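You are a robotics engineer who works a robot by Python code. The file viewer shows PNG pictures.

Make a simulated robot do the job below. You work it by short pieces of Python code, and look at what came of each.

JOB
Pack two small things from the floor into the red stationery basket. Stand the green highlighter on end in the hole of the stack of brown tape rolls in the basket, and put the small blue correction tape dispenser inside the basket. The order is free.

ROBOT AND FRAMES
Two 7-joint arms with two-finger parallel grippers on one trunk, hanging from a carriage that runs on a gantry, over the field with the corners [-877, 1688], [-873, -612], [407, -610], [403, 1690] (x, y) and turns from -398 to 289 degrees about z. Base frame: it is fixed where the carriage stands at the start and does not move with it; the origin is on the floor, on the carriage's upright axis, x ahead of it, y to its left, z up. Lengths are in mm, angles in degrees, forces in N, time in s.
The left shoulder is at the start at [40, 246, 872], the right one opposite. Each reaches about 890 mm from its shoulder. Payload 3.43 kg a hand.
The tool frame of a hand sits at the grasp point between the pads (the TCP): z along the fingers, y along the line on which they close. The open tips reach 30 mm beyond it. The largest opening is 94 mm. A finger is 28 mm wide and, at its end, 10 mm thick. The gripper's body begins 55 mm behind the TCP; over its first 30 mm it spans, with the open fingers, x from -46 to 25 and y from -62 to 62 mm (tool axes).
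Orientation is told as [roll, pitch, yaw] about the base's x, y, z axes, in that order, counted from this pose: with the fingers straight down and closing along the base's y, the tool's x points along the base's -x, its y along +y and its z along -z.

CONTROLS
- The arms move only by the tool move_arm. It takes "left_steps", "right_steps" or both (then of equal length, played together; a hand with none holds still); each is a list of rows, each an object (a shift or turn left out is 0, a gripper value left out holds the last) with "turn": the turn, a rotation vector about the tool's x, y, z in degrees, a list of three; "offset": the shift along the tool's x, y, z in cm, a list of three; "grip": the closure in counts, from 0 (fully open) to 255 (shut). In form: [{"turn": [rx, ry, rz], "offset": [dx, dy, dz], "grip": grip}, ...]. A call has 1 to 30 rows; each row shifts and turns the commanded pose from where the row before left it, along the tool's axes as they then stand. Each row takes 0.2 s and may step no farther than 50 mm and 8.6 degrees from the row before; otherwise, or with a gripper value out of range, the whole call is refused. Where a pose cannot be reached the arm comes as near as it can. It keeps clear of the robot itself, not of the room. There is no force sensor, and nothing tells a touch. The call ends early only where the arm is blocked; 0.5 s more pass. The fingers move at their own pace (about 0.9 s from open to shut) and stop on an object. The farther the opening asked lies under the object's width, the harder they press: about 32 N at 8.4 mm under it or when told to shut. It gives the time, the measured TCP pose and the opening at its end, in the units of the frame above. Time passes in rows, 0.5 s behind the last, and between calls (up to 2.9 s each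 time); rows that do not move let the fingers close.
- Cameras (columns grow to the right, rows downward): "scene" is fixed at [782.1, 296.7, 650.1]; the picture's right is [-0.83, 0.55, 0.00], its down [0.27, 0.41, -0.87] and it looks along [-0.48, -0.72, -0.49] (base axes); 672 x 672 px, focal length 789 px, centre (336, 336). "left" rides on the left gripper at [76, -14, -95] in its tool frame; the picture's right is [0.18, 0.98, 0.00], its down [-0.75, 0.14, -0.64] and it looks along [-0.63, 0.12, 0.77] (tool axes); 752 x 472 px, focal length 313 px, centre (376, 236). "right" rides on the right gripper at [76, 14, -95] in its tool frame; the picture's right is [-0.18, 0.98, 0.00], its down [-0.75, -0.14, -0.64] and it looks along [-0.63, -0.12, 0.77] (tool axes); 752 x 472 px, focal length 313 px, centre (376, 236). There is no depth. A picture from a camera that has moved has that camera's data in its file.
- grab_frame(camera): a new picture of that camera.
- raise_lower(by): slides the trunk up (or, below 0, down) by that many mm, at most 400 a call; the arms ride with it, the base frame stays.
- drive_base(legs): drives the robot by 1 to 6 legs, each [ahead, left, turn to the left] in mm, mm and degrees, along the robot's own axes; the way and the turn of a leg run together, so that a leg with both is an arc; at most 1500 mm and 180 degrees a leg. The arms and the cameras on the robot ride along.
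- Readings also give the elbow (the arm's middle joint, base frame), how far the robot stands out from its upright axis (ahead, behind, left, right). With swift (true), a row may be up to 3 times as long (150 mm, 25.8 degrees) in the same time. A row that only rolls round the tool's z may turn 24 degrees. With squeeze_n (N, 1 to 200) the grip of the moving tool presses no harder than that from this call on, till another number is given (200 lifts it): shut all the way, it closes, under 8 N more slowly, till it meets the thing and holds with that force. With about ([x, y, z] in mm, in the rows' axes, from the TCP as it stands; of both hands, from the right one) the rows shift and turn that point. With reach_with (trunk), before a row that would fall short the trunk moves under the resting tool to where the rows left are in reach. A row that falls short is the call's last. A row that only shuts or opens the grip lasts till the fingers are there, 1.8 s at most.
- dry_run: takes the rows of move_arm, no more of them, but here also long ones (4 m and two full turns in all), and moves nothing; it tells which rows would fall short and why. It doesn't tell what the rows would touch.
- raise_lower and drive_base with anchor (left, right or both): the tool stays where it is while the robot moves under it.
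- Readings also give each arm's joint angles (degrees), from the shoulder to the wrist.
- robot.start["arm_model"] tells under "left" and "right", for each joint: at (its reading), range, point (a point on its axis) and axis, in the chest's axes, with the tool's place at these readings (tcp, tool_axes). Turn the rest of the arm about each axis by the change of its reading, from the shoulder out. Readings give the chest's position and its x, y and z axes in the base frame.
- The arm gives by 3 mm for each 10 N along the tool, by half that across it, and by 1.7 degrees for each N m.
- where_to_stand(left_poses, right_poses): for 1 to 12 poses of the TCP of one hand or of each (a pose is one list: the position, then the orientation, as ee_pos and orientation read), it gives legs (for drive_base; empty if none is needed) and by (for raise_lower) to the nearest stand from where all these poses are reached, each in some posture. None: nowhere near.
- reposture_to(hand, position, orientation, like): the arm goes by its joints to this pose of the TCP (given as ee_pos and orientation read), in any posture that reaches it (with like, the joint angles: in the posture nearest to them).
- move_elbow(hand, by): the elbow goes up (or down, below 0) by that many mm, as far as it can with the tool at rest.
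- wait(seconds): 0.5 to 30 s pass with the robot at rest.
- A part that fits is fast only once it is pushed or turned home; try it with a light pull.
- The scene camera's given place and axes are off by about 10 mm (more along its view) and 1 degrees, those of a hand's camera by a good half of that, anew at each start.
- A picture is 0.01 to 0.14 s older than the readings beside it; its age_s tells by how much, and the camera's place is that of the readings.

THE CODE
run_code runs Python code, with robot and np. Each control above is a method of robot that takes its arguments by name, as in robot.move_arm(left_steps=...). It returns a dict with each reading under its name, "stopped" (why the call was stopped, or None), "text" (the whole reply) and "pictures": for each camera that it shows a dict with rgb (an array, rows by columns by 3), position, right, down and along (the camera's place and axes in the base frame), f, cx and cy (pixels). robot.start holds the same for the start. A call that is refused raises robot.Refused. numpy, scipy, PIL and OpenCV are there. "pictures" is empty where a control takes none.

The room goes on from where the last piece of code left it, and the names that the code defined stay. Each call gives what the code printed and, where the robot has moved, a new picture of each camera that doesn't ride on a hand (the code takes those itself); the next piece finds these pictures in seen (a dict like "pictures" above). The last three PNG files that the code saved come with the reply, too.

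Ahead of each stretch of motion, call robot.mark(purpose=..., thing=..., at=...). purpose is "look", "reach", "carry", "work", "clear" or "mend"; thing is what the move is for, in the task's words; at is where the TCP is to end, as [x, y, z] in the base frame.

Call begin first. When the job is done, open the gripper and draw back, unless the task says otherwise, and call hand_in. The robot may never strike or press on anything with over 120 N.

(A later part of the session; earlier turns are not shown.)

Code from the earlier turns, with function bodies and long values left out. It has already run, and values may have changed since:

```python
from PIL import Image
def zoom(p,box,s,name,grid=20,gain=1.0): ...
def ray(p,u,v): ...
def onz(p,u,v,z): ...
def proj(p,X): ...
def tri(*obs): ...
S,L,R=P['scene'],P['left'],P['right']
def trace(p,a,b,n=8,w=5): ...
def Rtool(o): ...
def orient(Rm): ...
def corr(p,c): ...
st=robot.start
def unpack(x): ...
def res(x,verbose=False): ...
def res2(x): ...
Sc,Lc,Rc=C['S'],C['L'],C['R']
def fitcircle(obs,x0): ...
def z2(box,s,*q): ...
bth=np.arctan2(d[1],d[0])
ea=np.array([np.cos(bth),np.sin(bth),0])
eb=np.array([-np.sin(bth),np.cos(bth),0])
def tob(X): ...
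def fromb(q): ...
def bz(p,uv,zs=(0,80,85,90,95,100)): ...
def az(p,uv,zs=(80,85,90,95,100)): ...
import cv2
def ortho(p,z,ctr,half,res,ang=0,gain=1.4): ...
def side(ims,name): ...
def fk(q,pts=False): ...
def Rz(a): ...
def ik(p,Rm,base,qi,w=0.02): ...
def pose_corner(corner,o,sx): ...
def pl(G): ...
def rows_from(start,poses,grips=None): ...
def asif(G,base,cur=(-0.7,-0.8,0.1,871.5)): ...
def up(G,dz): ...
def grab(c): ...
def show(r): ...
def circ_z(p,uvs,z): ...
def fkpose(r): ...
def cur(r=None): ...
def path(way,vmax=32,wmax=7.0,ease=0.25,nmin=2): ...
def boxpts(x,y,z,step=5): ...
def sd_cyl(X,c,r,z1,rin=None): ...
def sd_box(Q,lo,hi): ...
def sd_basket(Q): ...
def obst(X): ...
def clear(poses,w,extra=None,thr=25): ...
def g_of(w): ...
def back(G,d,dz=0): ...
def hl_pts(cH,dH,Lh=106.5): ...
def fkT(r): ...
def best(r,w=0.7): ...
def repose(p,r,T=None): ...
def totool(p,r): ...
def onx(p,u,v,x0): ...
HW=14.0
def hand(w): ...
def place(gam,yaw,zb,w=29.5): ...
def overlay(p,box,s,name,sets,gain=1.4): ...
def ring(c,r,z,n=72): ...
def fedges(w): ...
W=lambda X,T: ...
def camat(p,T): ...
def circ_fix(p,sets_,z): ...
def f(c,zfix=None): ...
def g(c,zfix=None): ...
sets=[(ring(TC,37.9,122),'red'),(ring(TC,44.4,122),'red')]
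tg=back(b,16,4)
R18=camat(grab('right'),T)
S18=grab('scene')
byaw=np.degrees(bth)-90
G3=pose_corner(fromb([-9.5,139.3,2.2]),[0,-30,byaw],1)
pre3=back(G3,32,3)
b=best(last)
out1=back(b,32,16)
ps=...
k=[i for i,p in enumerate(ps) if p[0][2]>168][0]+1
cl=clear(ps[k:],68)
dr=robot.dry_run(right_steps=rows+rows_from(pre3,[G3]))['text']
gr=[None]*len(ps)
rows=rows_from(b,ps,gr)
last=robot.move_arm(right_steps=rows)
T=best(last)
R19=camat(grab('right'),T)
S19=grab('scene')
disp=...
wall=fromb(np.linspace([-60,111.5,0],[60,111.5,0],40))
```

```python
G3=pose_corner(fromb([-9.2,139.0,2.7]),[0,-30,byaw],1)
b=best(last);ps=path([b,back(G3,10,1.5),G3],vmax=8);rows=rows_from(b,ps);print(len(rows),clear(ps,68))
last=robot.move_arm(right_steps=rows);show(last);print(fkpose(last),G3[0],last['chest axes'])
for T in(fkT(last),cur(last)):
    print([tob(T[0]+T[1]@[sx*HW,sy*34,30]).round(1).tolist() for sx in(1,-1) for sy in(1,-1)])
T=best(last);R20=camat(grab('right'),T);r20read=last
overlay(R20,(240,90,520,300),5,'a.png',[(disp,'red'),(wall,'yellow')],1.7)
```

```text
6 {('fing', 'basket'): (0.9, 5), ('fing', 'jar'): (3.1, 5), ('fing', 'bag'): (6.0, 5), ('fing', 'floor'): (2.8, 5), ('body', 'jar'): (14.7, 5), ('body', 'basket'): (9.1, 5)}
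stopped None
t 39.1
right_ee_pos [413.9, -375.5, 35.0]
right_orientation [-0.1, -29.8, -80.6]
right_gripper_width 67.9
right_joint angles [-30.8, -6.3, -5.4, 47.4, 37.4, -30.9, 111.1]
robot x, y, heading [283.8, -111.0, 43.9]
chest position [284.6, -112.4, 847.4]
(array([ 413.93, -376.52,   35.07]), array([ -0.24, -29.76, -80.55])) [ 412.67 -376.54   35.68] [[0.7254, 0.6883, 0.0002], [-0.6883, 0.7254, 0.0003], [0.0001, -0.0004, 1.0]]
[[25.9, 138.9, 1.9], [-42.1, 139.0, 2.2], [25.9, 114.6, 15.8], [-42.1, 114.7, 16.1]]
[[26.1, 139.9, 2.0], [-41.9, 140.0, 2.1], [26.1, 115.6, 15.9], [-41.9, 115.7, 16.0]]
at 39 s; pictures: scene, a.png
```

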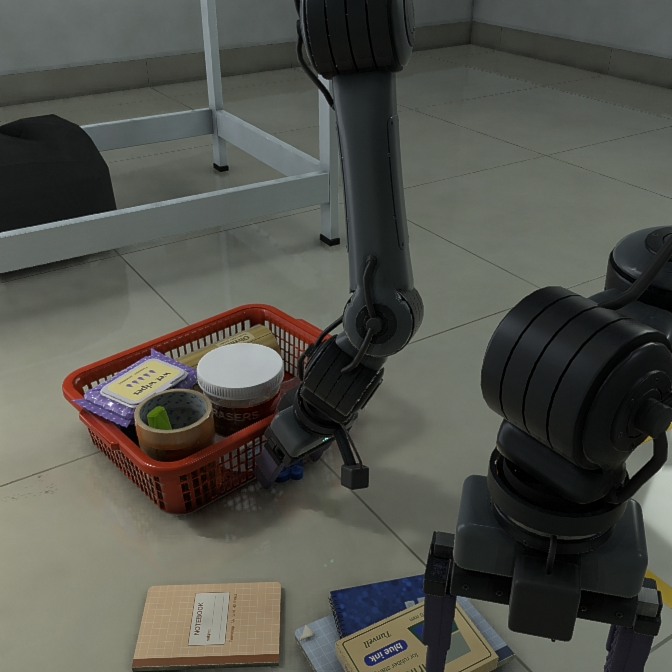

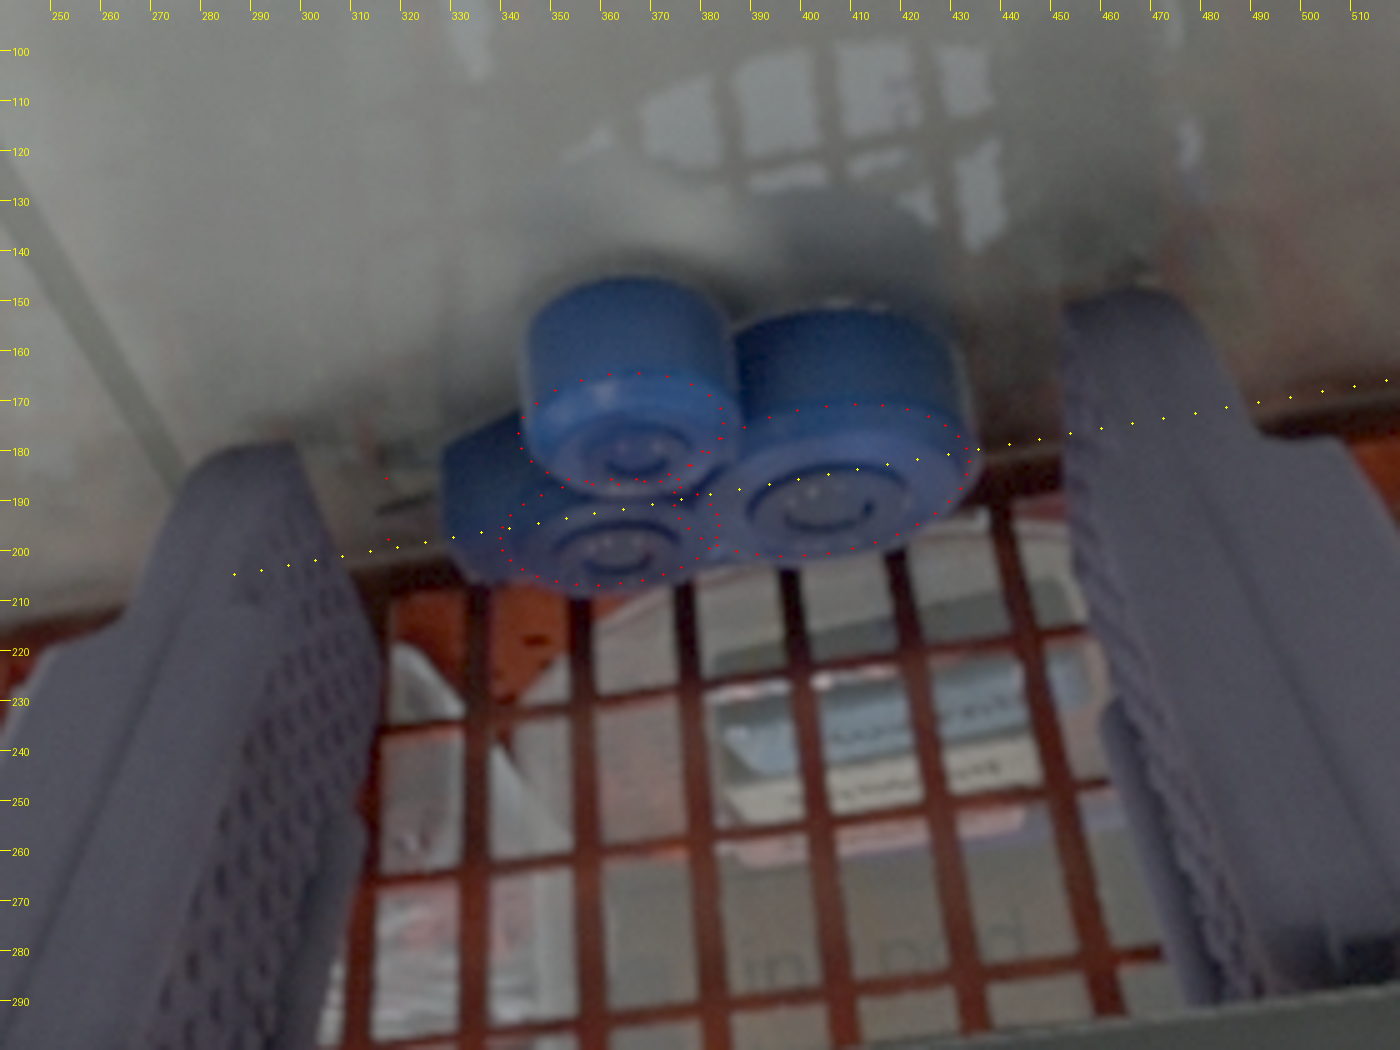

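```python
S20=grab('scene')
def shift(a,b,box):
    A=cv2.cvtColor(a['rgb'],cv2.COLOR_RGB2GRAY)[box[1]:box[3],box[0]:box[2]].astype(np.float32);B=cv2.cvtColor(b['rgb'],cv2.COLOR_RGB2GRAY)[box[1]:box[3],box[0]:box[2]].astype(np.float32)
    M=np.eye(2,3,dtype=np.float32);cc,M=cv2.findTransformECC(A,B,M,cv2.MOTION_TRANSLATION,(3,100,1e-6),None,3);return M[:,2].round(2),round(cc,3)
for n,box in dict(basket_left=(70,430,200,520),basket_far=(150,298,290,340),jar=(195,338,275,400),table=(200,150,280,260)).items():print(n,shift(S,S20,box),shift(S19,S20,box))
R21=grab('right');print(shift(R20,R21,(320,140,440,290)))
zoom(S20,(230,380,400,510),7,'a.png',10,1.8)
```

```text
basket_left (array([-0.17, -0.09], dtype=float32), 0.996) (array([-0.06, -0.04], dtype=float32), 0.999)
basket_far (array([-0.27, -0.12], dtype=float32), 0.989) (array([-0.26, -0.14], dtype=float32), 0.99)
jar (array([-0.17, -0.18], dtype=float32), 0.991) (array([-0.19, -0.11], dtype=float32), 0.997)
table (array([0.06, 0.07], dtype=float32), 0.989) (array([0.02, 0.  ], dtype=float32), 0.999)
(array([0., 0.], dtype=float32), 1.0)
at 39 s; pictures: a.png
```

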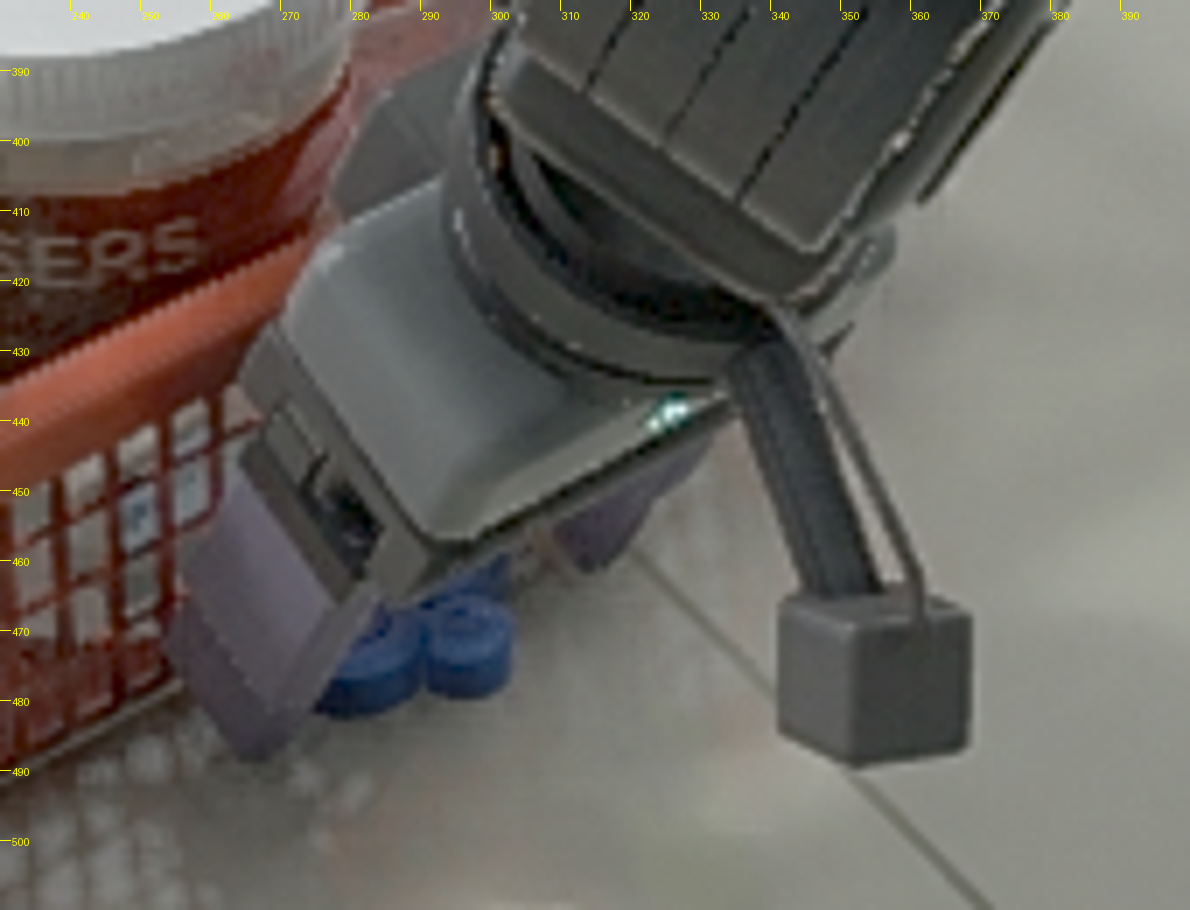

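```python
b=best(last);rows=rows_from(b,[(b[0]+1.6*eb,b[1])])+[{'grip':255},{},{}]
last=robot.move_arm(right_steps=rows,squeeze_n=20);show(last);print(fkpose(last),last['chest axes'])
T=best(last);print([tob(T[0]+T[1]@[sx*HW,sy*26,30]).round(1).tolist() for sx in(1,-1) for sy in(1,-1)])
R22=camat(grab('right'),T);r22read=last
overlay(R22,(240,90,520,300),5,'a.png',[(disp,'red')],1.7)
```

```text
stopped None
t 41.0
right_ee_pos [413.8, -375.3, 35.1]
right_orientation [-0.1, -29.8, -80.5]
right_gripper_width 48.8
right_joint angles [-30.8, -6.4, -5.5, 47.3, 37.5, -30.8, 111.1]
robot x, y, heading [283.8, -111.0, 43.9]
chest position [284.0, -113.7, 846.9]
(array([ 412.14, -377.43,   34.67]), array([ -0.26, -29.77, -80.48])) [[0.7254, 0.6883, 0.0], [-0.6883, 0.7254, 0.0], [0.0, 0.0, 1.0]]
[[16.6, 138.9, 1.7], [-35.4, 138.9, 1.9], [16.7, 114.6, 15.6], [-35.3, 114.6, 15.8]]
at 41 s; pictures: scene, a.png
```

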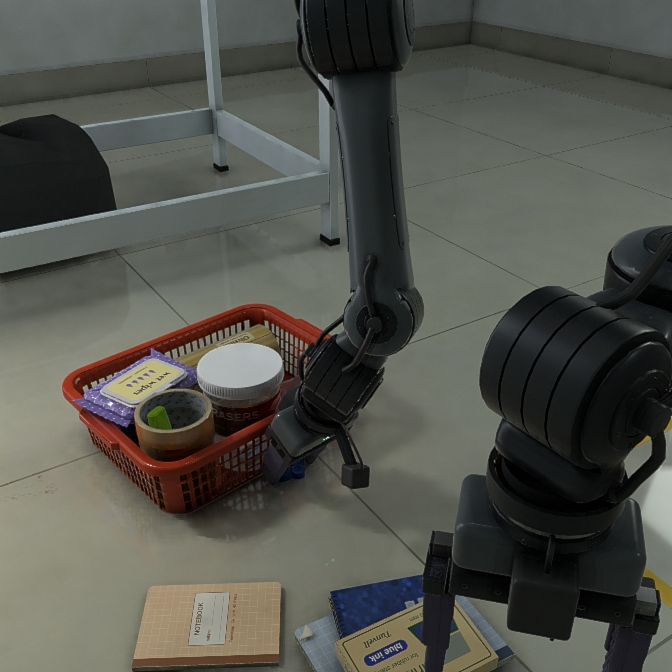

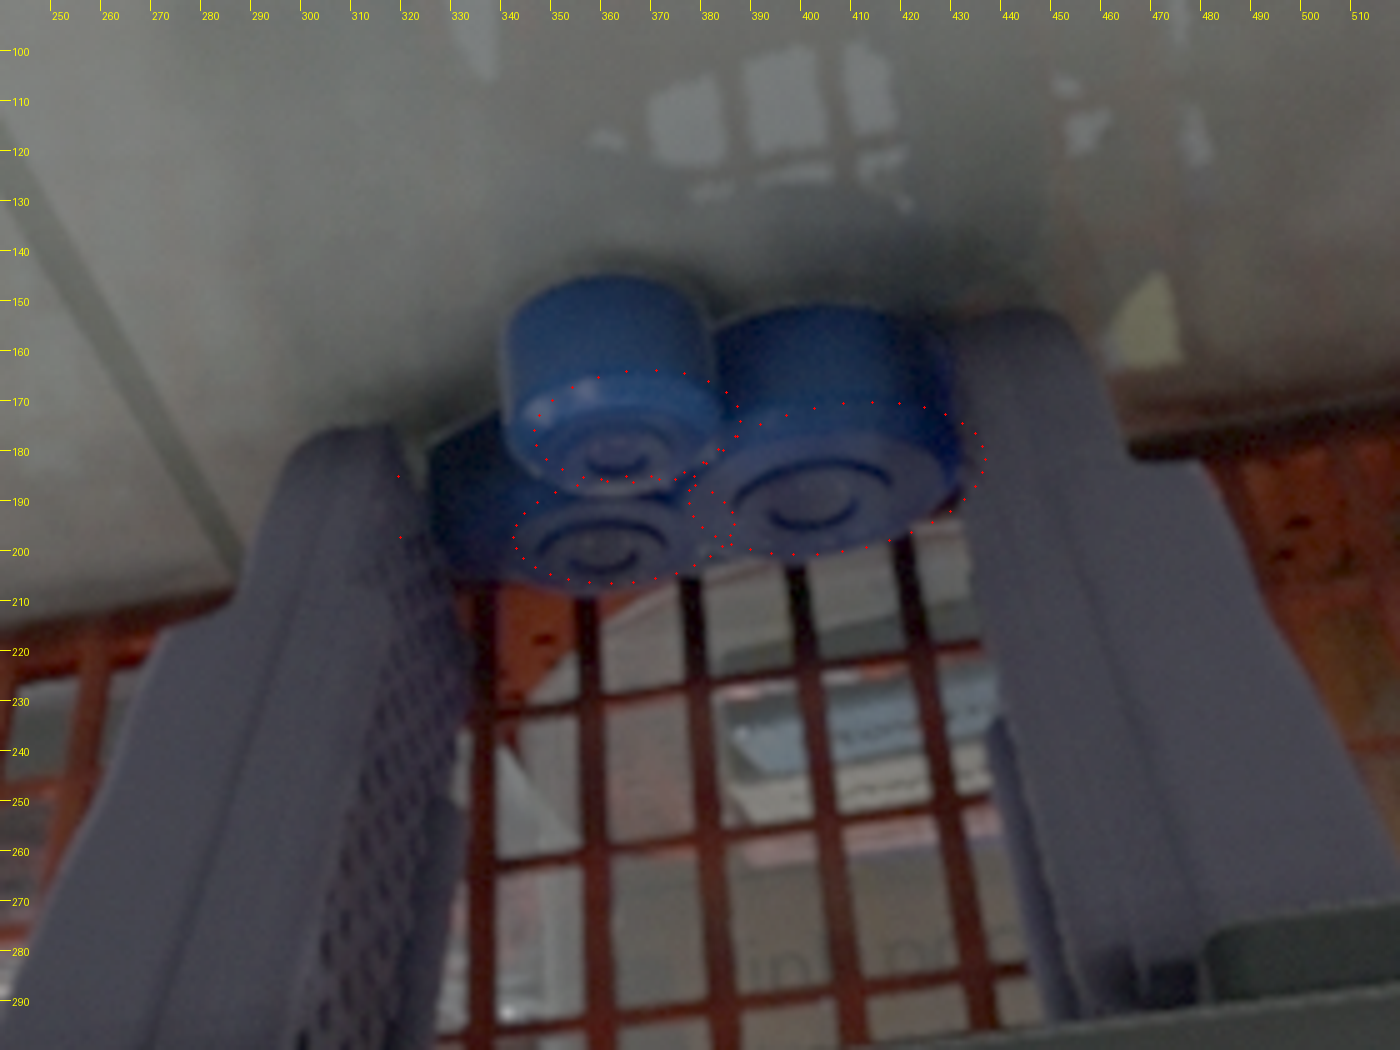

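```python
Tg2=best(last)
G4=pose_corner(fromb([-100,56,38]),[0,-30,byaw+90],1)
robot.mark(purpose='carry',thing='blue correction tape dispenser',at=[float(v) for v in G4[0]])
b=best(last);tg=(back(b,26)[0]+5*eb,b[1]);rows=rows_from(b,path([b,tg],vmax=9));print(len(rows))
last=robot.move_arm(right_steps=rows);show(last)
T=best(last);R23=camat(grab('right'),T);r23read=last
zoom(R23,(240,90,520,300),4,'a.png',20,1.7)
R0c=camat(R,best(st))
side([ortho(R0c,34,fromb([-95,45,0]),80,.2,ang=bth,gain=1.5),ortho(Sc,34,fromb([-95,45,0]),80,.2,ang=bth,gain=1.5)],'b.png')
```

```text
4
stopped None
t 42.3
right_ee_pos [409.1, -358.6, 58.2]
right_orientation [-0.1, -29.8, -80.6]
right_gripper_width 48.8
right_joint angles [-34.8, -7.7, -7.3, 56.5, 42.1, -34.6, 106.5]
robot x, y, heading [283.8, -111.0, 43.9]
chest position [284.0, -113.8, 846.9]
at 42 s; pictures: scene, a.png, b.png
```

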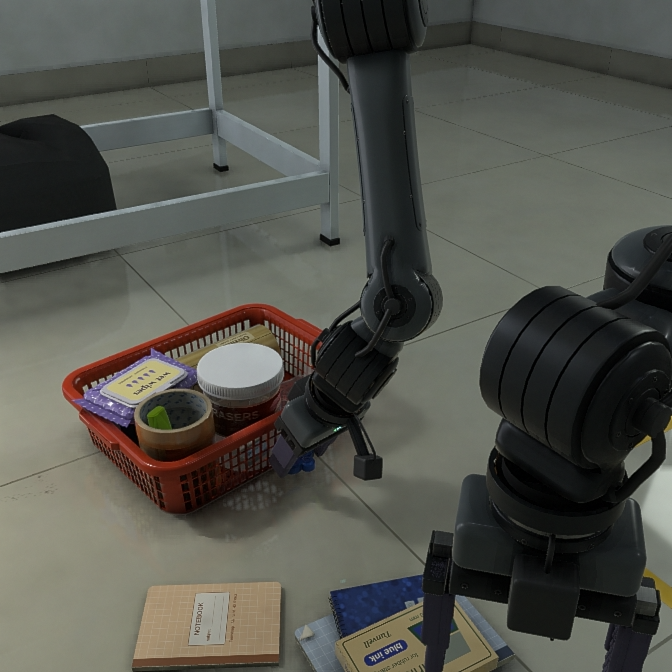

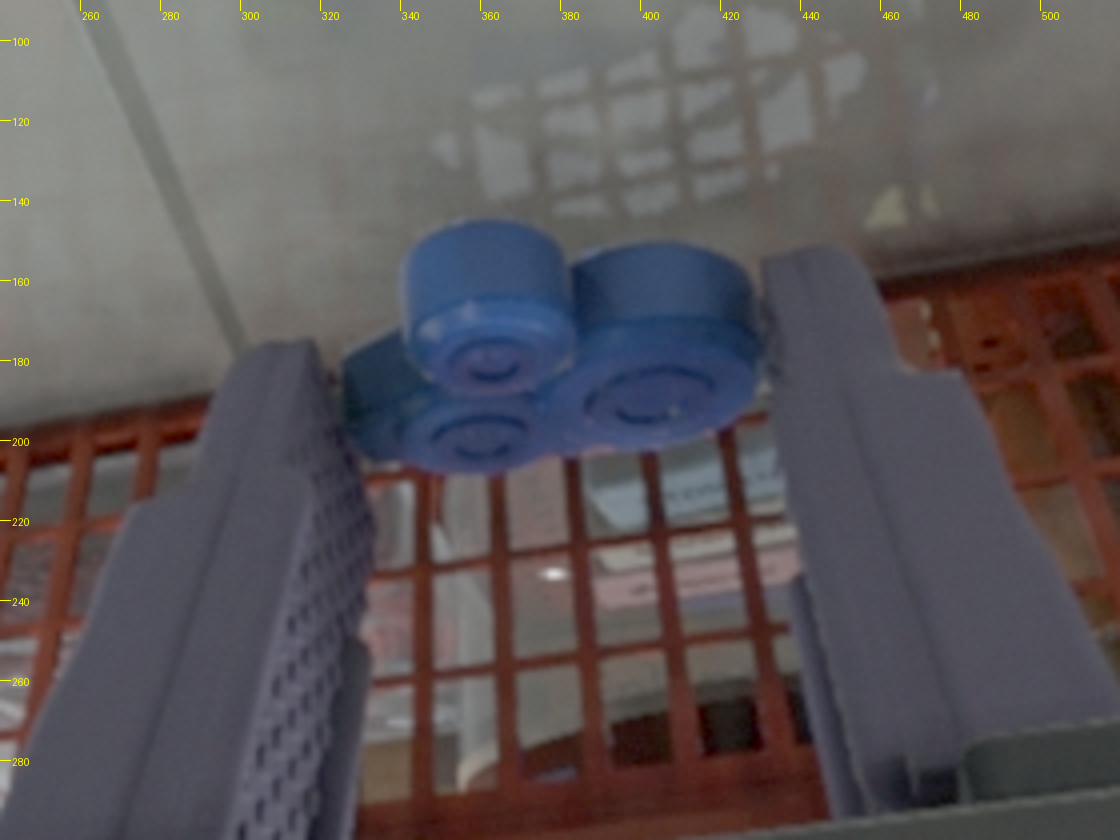

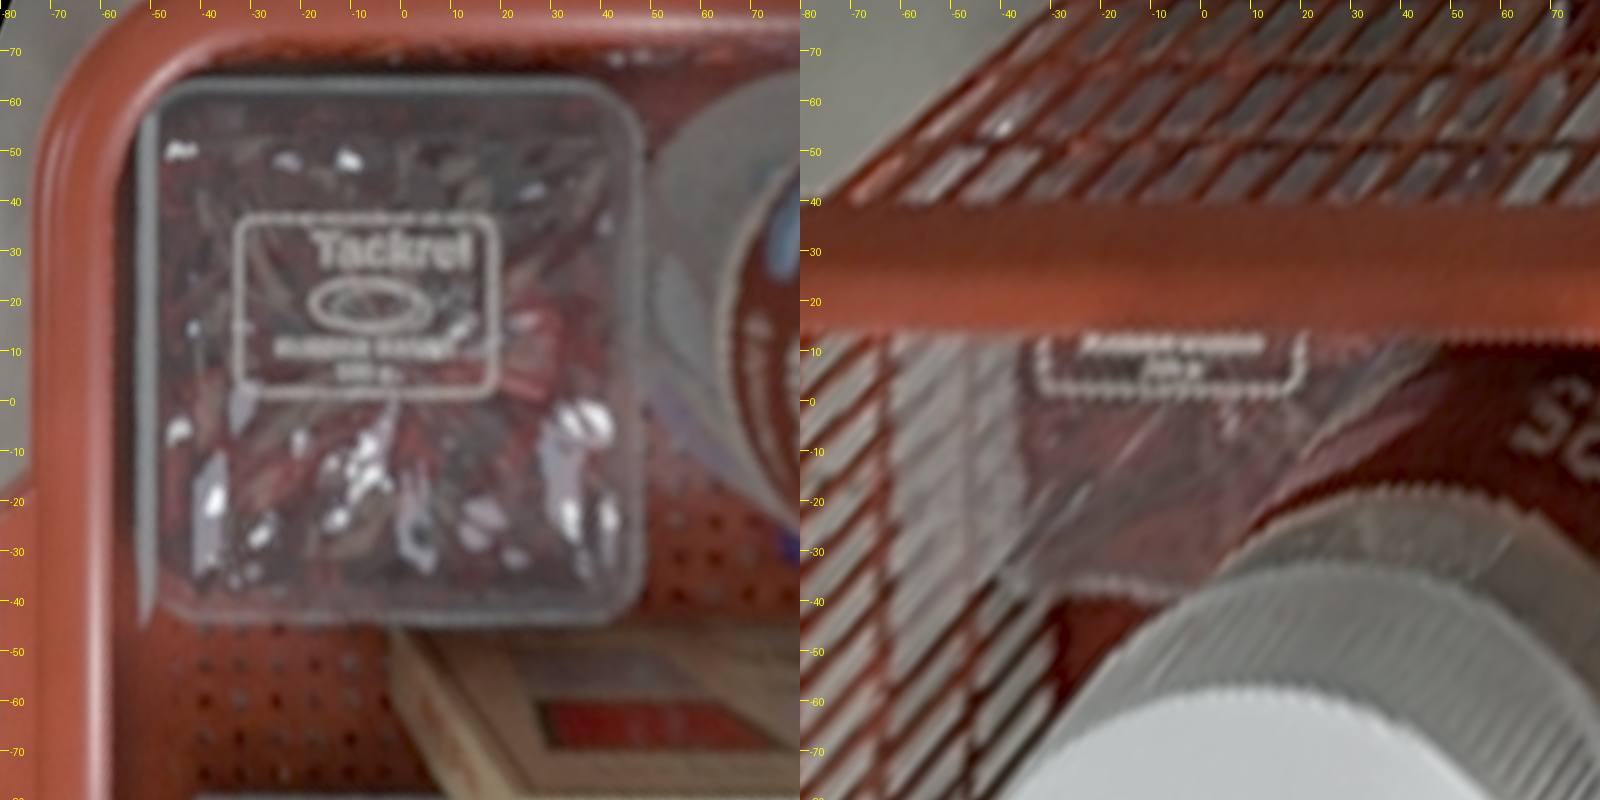

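```python
Dw=np.vstack([ring(fromb([c[0]-1.5,c[1],0]),c[2],z,20) for c in[(4,131.7,13),(-15.5,129.3,10),(-11,146,8.3),(-27,129.5,4)] for z in(0,6,13)])
DL=(Dw-Tg2[0])@Tg2[1]
G4=pose_corner(fromb([-99,56,37.3]),[0,-29.8,byaw+90],1);print(G4[0],tob(W(DL,G4)).min(0),tob(W(DL,G4)).max(0),clear([G4],62,DL))
b=best(last);pre4=up(G4,18)
ps=path([b,(fromb([-35,188,118]),Rtool([0,-30,-72])),(fromb([-98,150,160]),Rtool([0,-30,-35])),(fromb([-108,66,152]),Rtool([0,-30,3])),pre4],vmax=24,wmax=7,ease=.2)
rows=rows_from(b,ps);print(len(rows),[tob(p[0]).round().tolist() for p in ps]);cl=clear(ps,48.8,DL);print(cl)
dr=robot.dry_run(right_steps=rows+rows_from(pre4,[G4]))['text'];print(dr)
```

```text
[ 335.49 -476.46   70.29] [-114.4    32.84   35.43] [-78.88  80.7   48.56] {('fing', 'basket'): (16.4, 0), ('fing', 'bag'): (3.4, 0), ('fing', 'card'): (16.5, 0), ('body', 'basket'): (12.8, 0), ('load', 'bag'): (1.4, 0)}
20 [[-13.0, 164.0, 65.0], [-16.0, 170.0, 76.0], [-21.0, 178.0, 90.0], [-29.0, 185.0, 108.0], [-43.0, 188.0, 126.0], [-58.0, 184.0, 138.0], [-72.0, 178.0, 147.0], [-84.0, 170.0, 154.0], [-93.0, 161.0, 158.0], [-98.0, 151.0, 160.0], [-100.0, 138.0, 160.0], [-102.0, 124.0, 159.0], [-104.0, 108.0, 158.0], [-106.0, 92.0, 157.0], [-108.0, 76.0, 155.0], [-108.0, 63.0, 147.0], [-106.0, 59.0, 127.0], [-104.0, 57.0, 110.0], [-103.0, 56.0, 97.0], [-102.0, 56.0, 88.0]]
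{('fing', 'basket'): (16.7, 2), ('fing', 'jar'): (22.8, 0), ('load', 'basket'): (23.1, 2), ('fing', 'bag'): (21.4, 19), ('fing', 'card'): (23.2, 19), ('load', 'bag'): (19.4, 19)}
every row is in reach
at 42 s; pictures: scene
```

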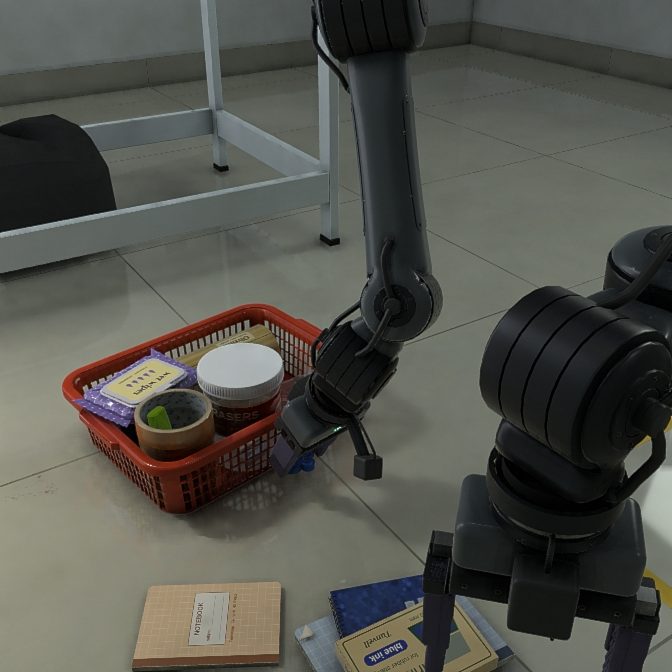

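```python
robot.mark(purpose='carry',thing='blue correction tape dispenser',at=[float(v) for v in G4[0]])
last=robot.move_arm(right_steps=rows);show(last);print(fkpose(last),pre4[0])
T=best(last);R24=camat(grab('right'),T);r24read=last;S24=grab('scene')
lab=fromb(np.vstack([np.linspace([-127,46,34.4],[-76,46,34.4],15),np.linspace([-127,82,34.4],[-76,82,34.4],15),np.linspace([-76,46,34.4],[-76,82,34.4],10)]))
overlay(R24,(200,40,560,320),4,'a.png',[(lab,'yellow')],1.6)
zoom(S24,(240,290,420,450),6,'b.png',10,1.5)
```

```text
stopped None
t 46.8
right_ee_pos [336.0, -473.2, 88.3]
right_orientation [-0.6, -29.8, 9.6]
right_gripper_width 48.8
right_joint angles [-37.5, -1.5, -26.2, 14.3, 48.2, 30.5, 73.5]
robot x, y, heading [283.8, -111.0, 43.9]
chest position [284.0, -113.6, 847.1]
(array([ 336.1 , -475.06,   88.28]), array([ -0.52, -29.9 ,   9.67])) [ 335.49 -476.46   88.29]
at 47 s; pictures: scene, a.png, b.png
```

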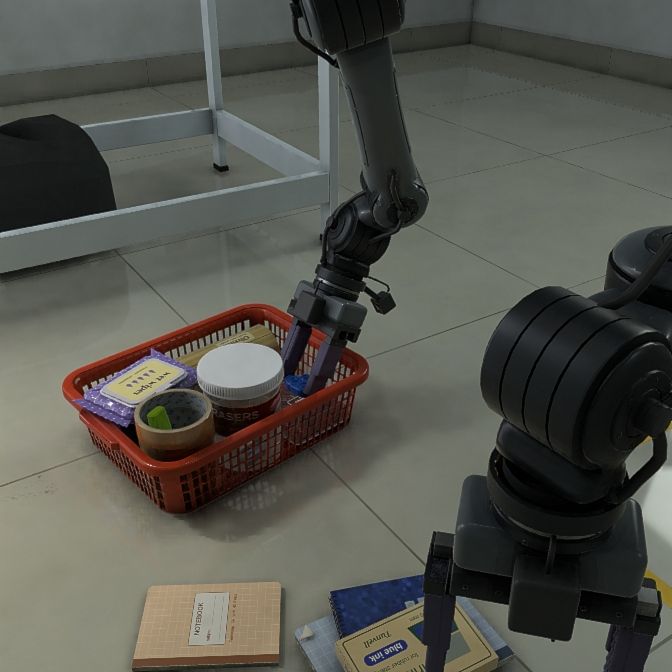

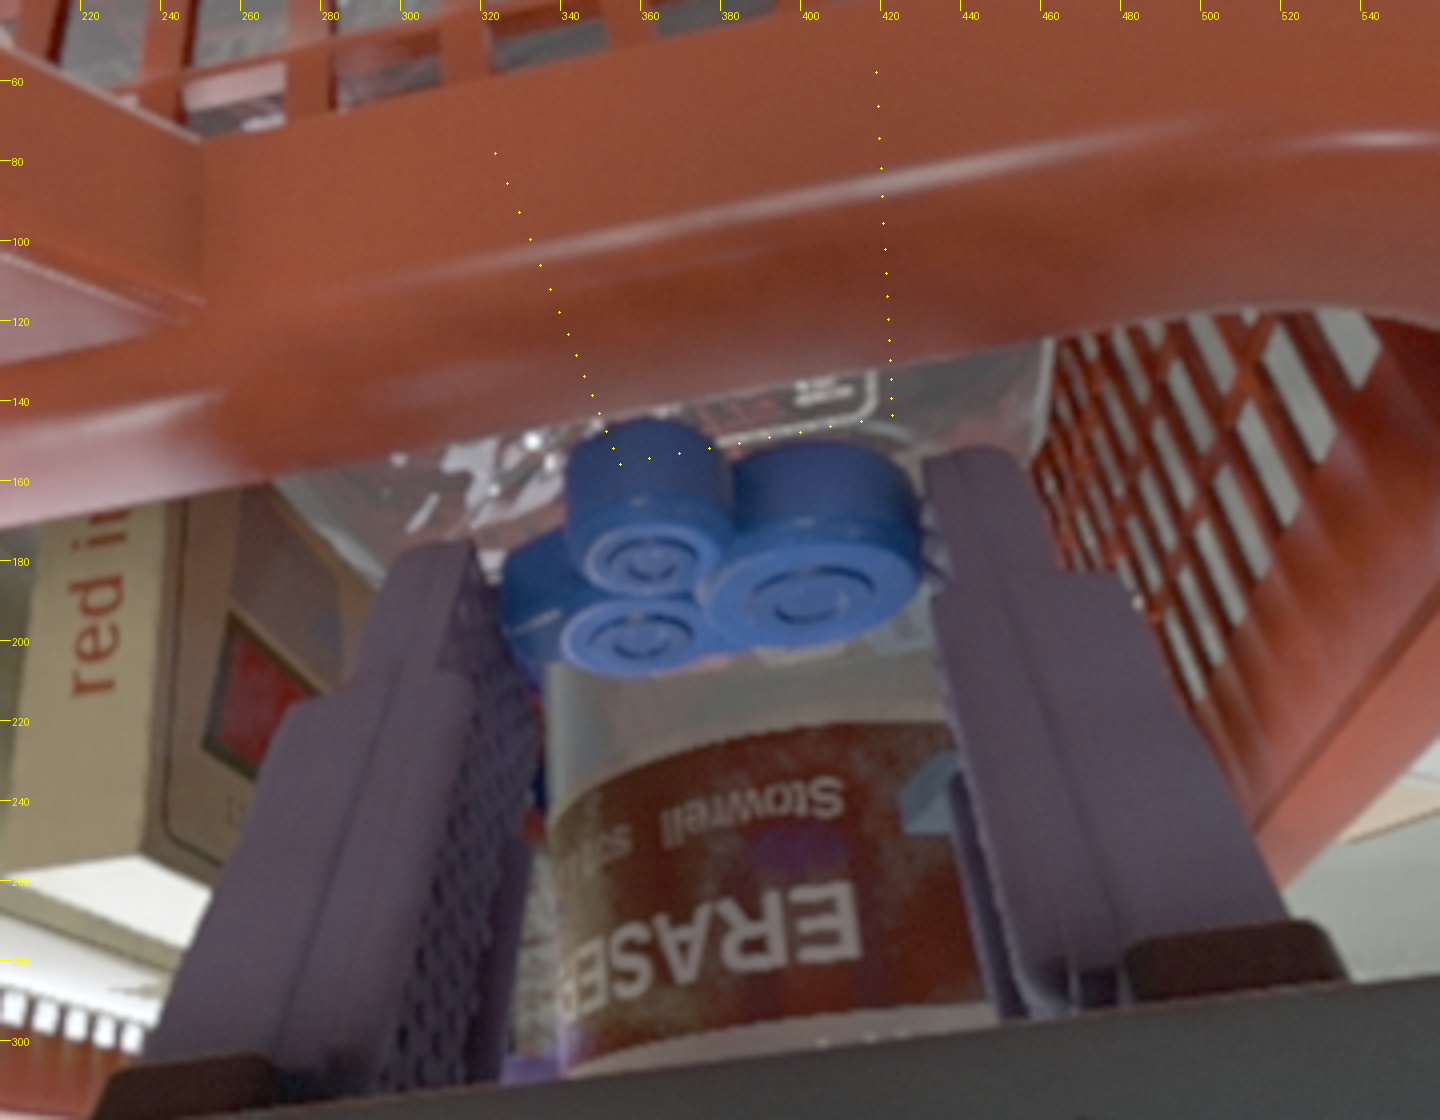

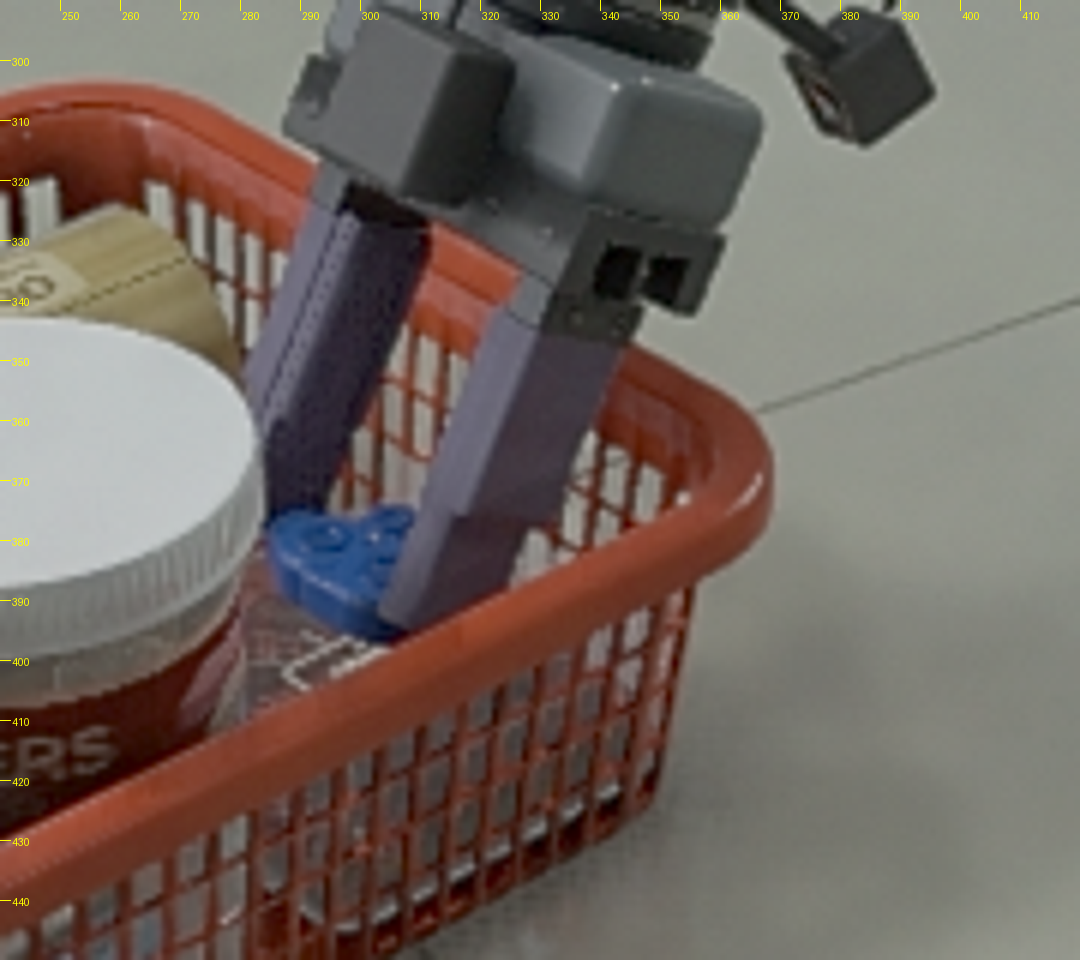

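```python
b=best(last);tg=(G4[0]+[0,0,-0.3],G4[1]);rows=rows_from(b,path([b,tg],vmax=6));dr=robot.dry_run(right_steps=rows)['text'];print(len(rows),dr)
if dr.startswith('every'):
    last=robot.move_arm(right_steps=rows);show(last);print(fkpose(last),G4[0],last['chest axes'])
    T=best(last);print(tob(W(DL,T)).min(0),tob(W(DL,T)).max(0));R25=camat(grab('right'),T);S25=grab('scene')
    zoom(R25,(200,40,560,320),3,'a.png',20,1.6);zoom(S25,(240,290,420,450),6,'b.png',10,1.5)
```

```text
4 every row is in reach
stopped None
t 48.0
right_ee_pos [336.5, -475.9, 68.8]
right_orientation [0.4, -30.1, 9.2]
right_gripper_width 48.8
right_joint angles [-34.3, -2.7, 2.3, 11.7, 22.8, 47.1, 43.9]
robot x, y, heading [283.8, -111.0, 43.9]
chest position [284.3, -113.7, 847.0]
(array([ 336.1 , -476.83,   69.3 ]), array([  0.42, -30.04,   9.31])) [ 335.49 -476.46   70.29] [[0.7254, 0.6883, 0.0001], [-0.6883, 0.7254, -0.0001], [-0.0002, 0.0, 1.0]]
[-113.59   32.77   34.2 ] [-78.01  80.7   47.64]
at 48 s; pictures: scene, a.png, b.png
```

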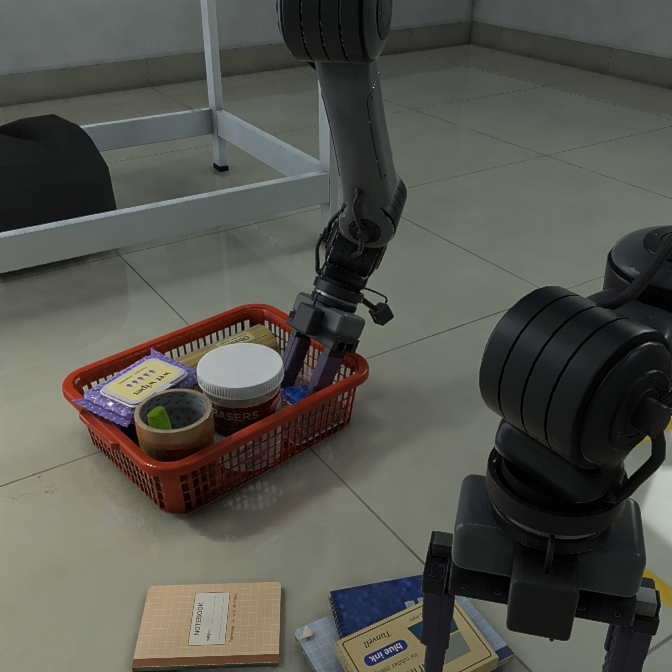

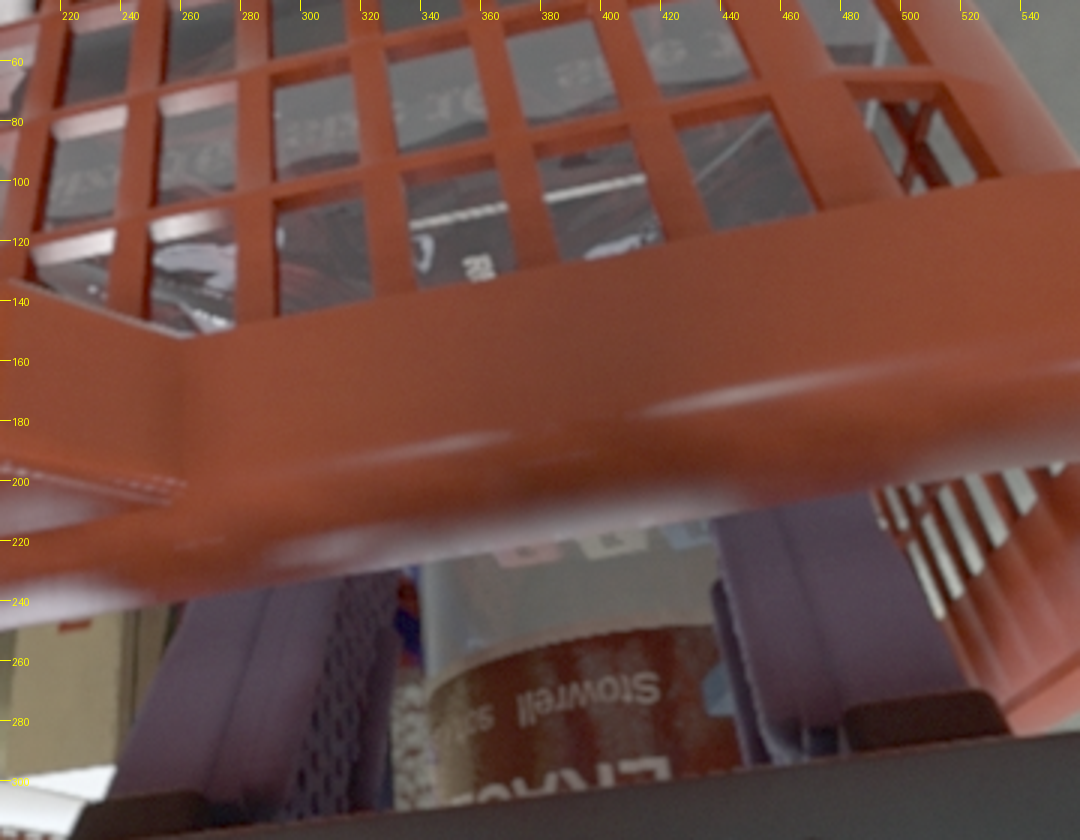

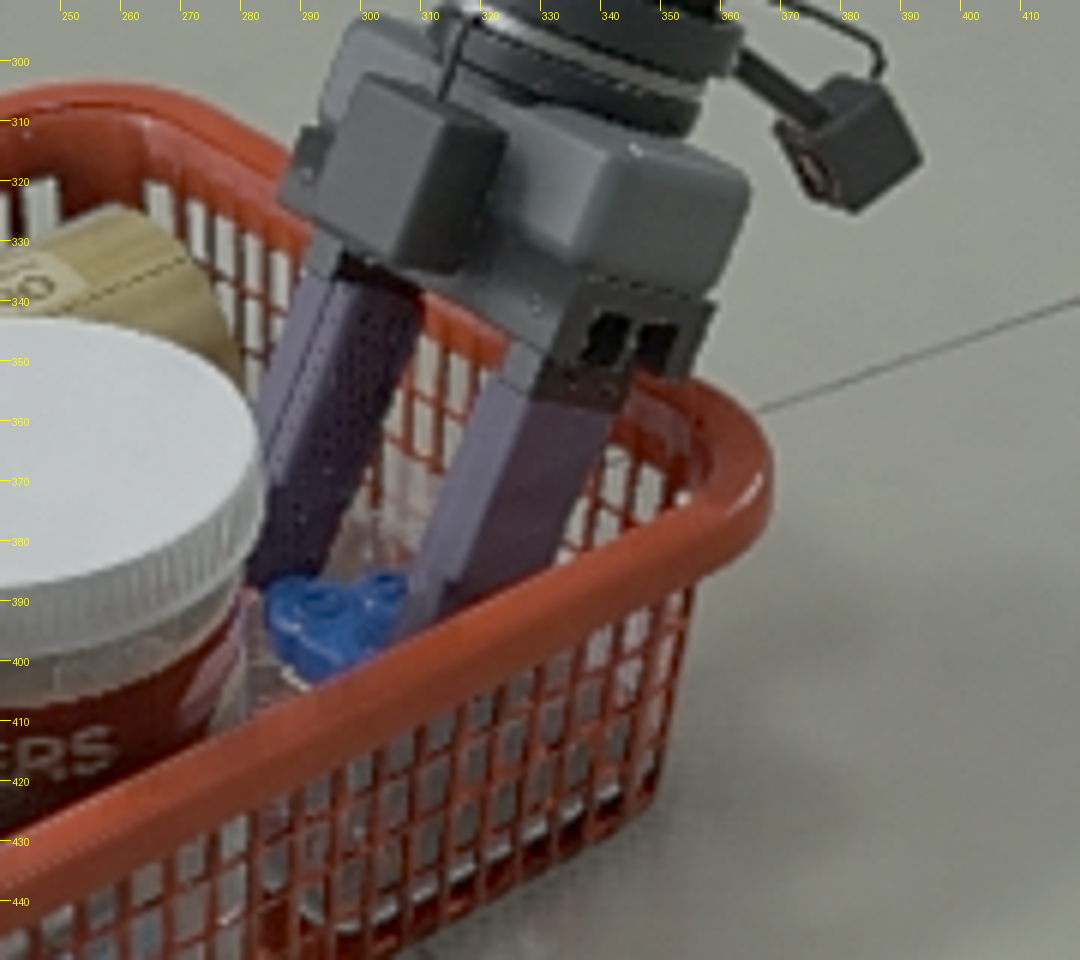

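```python
b=best(last);end=(np.array([325,-465,245.]),Rtool([0,-5,9.5]))
robot.mark(purpose='clear',thing='blue correction tape dispenser',at=[float(v) for v in end[0]])
last=robot.move_arm(right_steps=[{'grip':int(g_of(62))}],squeeze_n=200);show(last)
b=best(last)
if last['right_gripper_width']>56:
    ps=path([b,(b[0]-6*ea+[0,0,35],b[1]),(b[0]-12*ea+[0,0,95],Rtool([0,-22,9.5])),end],vmax=26,ease=.35)
    k=[i for i,p in enumerate(ps) if p[0][2]>150][0];gr=[None]*len(ps);gr[k]=0
    cl=clear(ps,[62 if i<k else 94 for i in range(len(ps))]);print(len(ps),cl)
    rows=rows_from(b,ps,gr);dr=robot.dry_run(right_steps=rows)['text'];print(dr)
    if dr.startswith('every') and min(v[0] for v in cl.values())>5:
        last=robot.move_arm(right_steps=rows);show(last)
        T=best(last);R26=camat(grab('right'),T);S26=grab('scene')
        Image.fromarray(R26['rgb']).resize((1504,944),Image.BICUBIC).save('a.png');zoom(S26,(50,290,390,530),4,'b.png',20,1.4)
```

```text
stopped None
t 48.7
right_ee_pos [335.8, -478.3, 69.5]
right_orientation [0.3, -30.1, 9.4]
right_gripper_width 62.7
right_joint angles [-34.3, -2.6, 2.9, 11.7, 22.1, 47.3, 43.2]
robot x, y, heading [283.8, -111.0, 43.9]
chest position [284.0, -113.8, 847.0]
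10 {('fing', 'basket'): (19.1, 0), ('fing', 'bag'): (11.5, 0), ('fing', 'card'): (14.7, 0), ('body', 'basket'): (20.6, 0)}
every row is in reach
stopped None
t 51.2
right_ee_pos [325.5, -465.1, 246.0]
right_orientation [0.2, -4.9, 9.2]
right_gripper_width 93.7
right_joint angles [-67.2, 43.4, -51.0, 99.3, 41.9, -22.3, 72.2]
robot x, y, heading [283.8, -111.0, 43.9]
chest position [285.2, -113.1, 844.8]
at 51 s; pictures: scene, a.png, b.png
```

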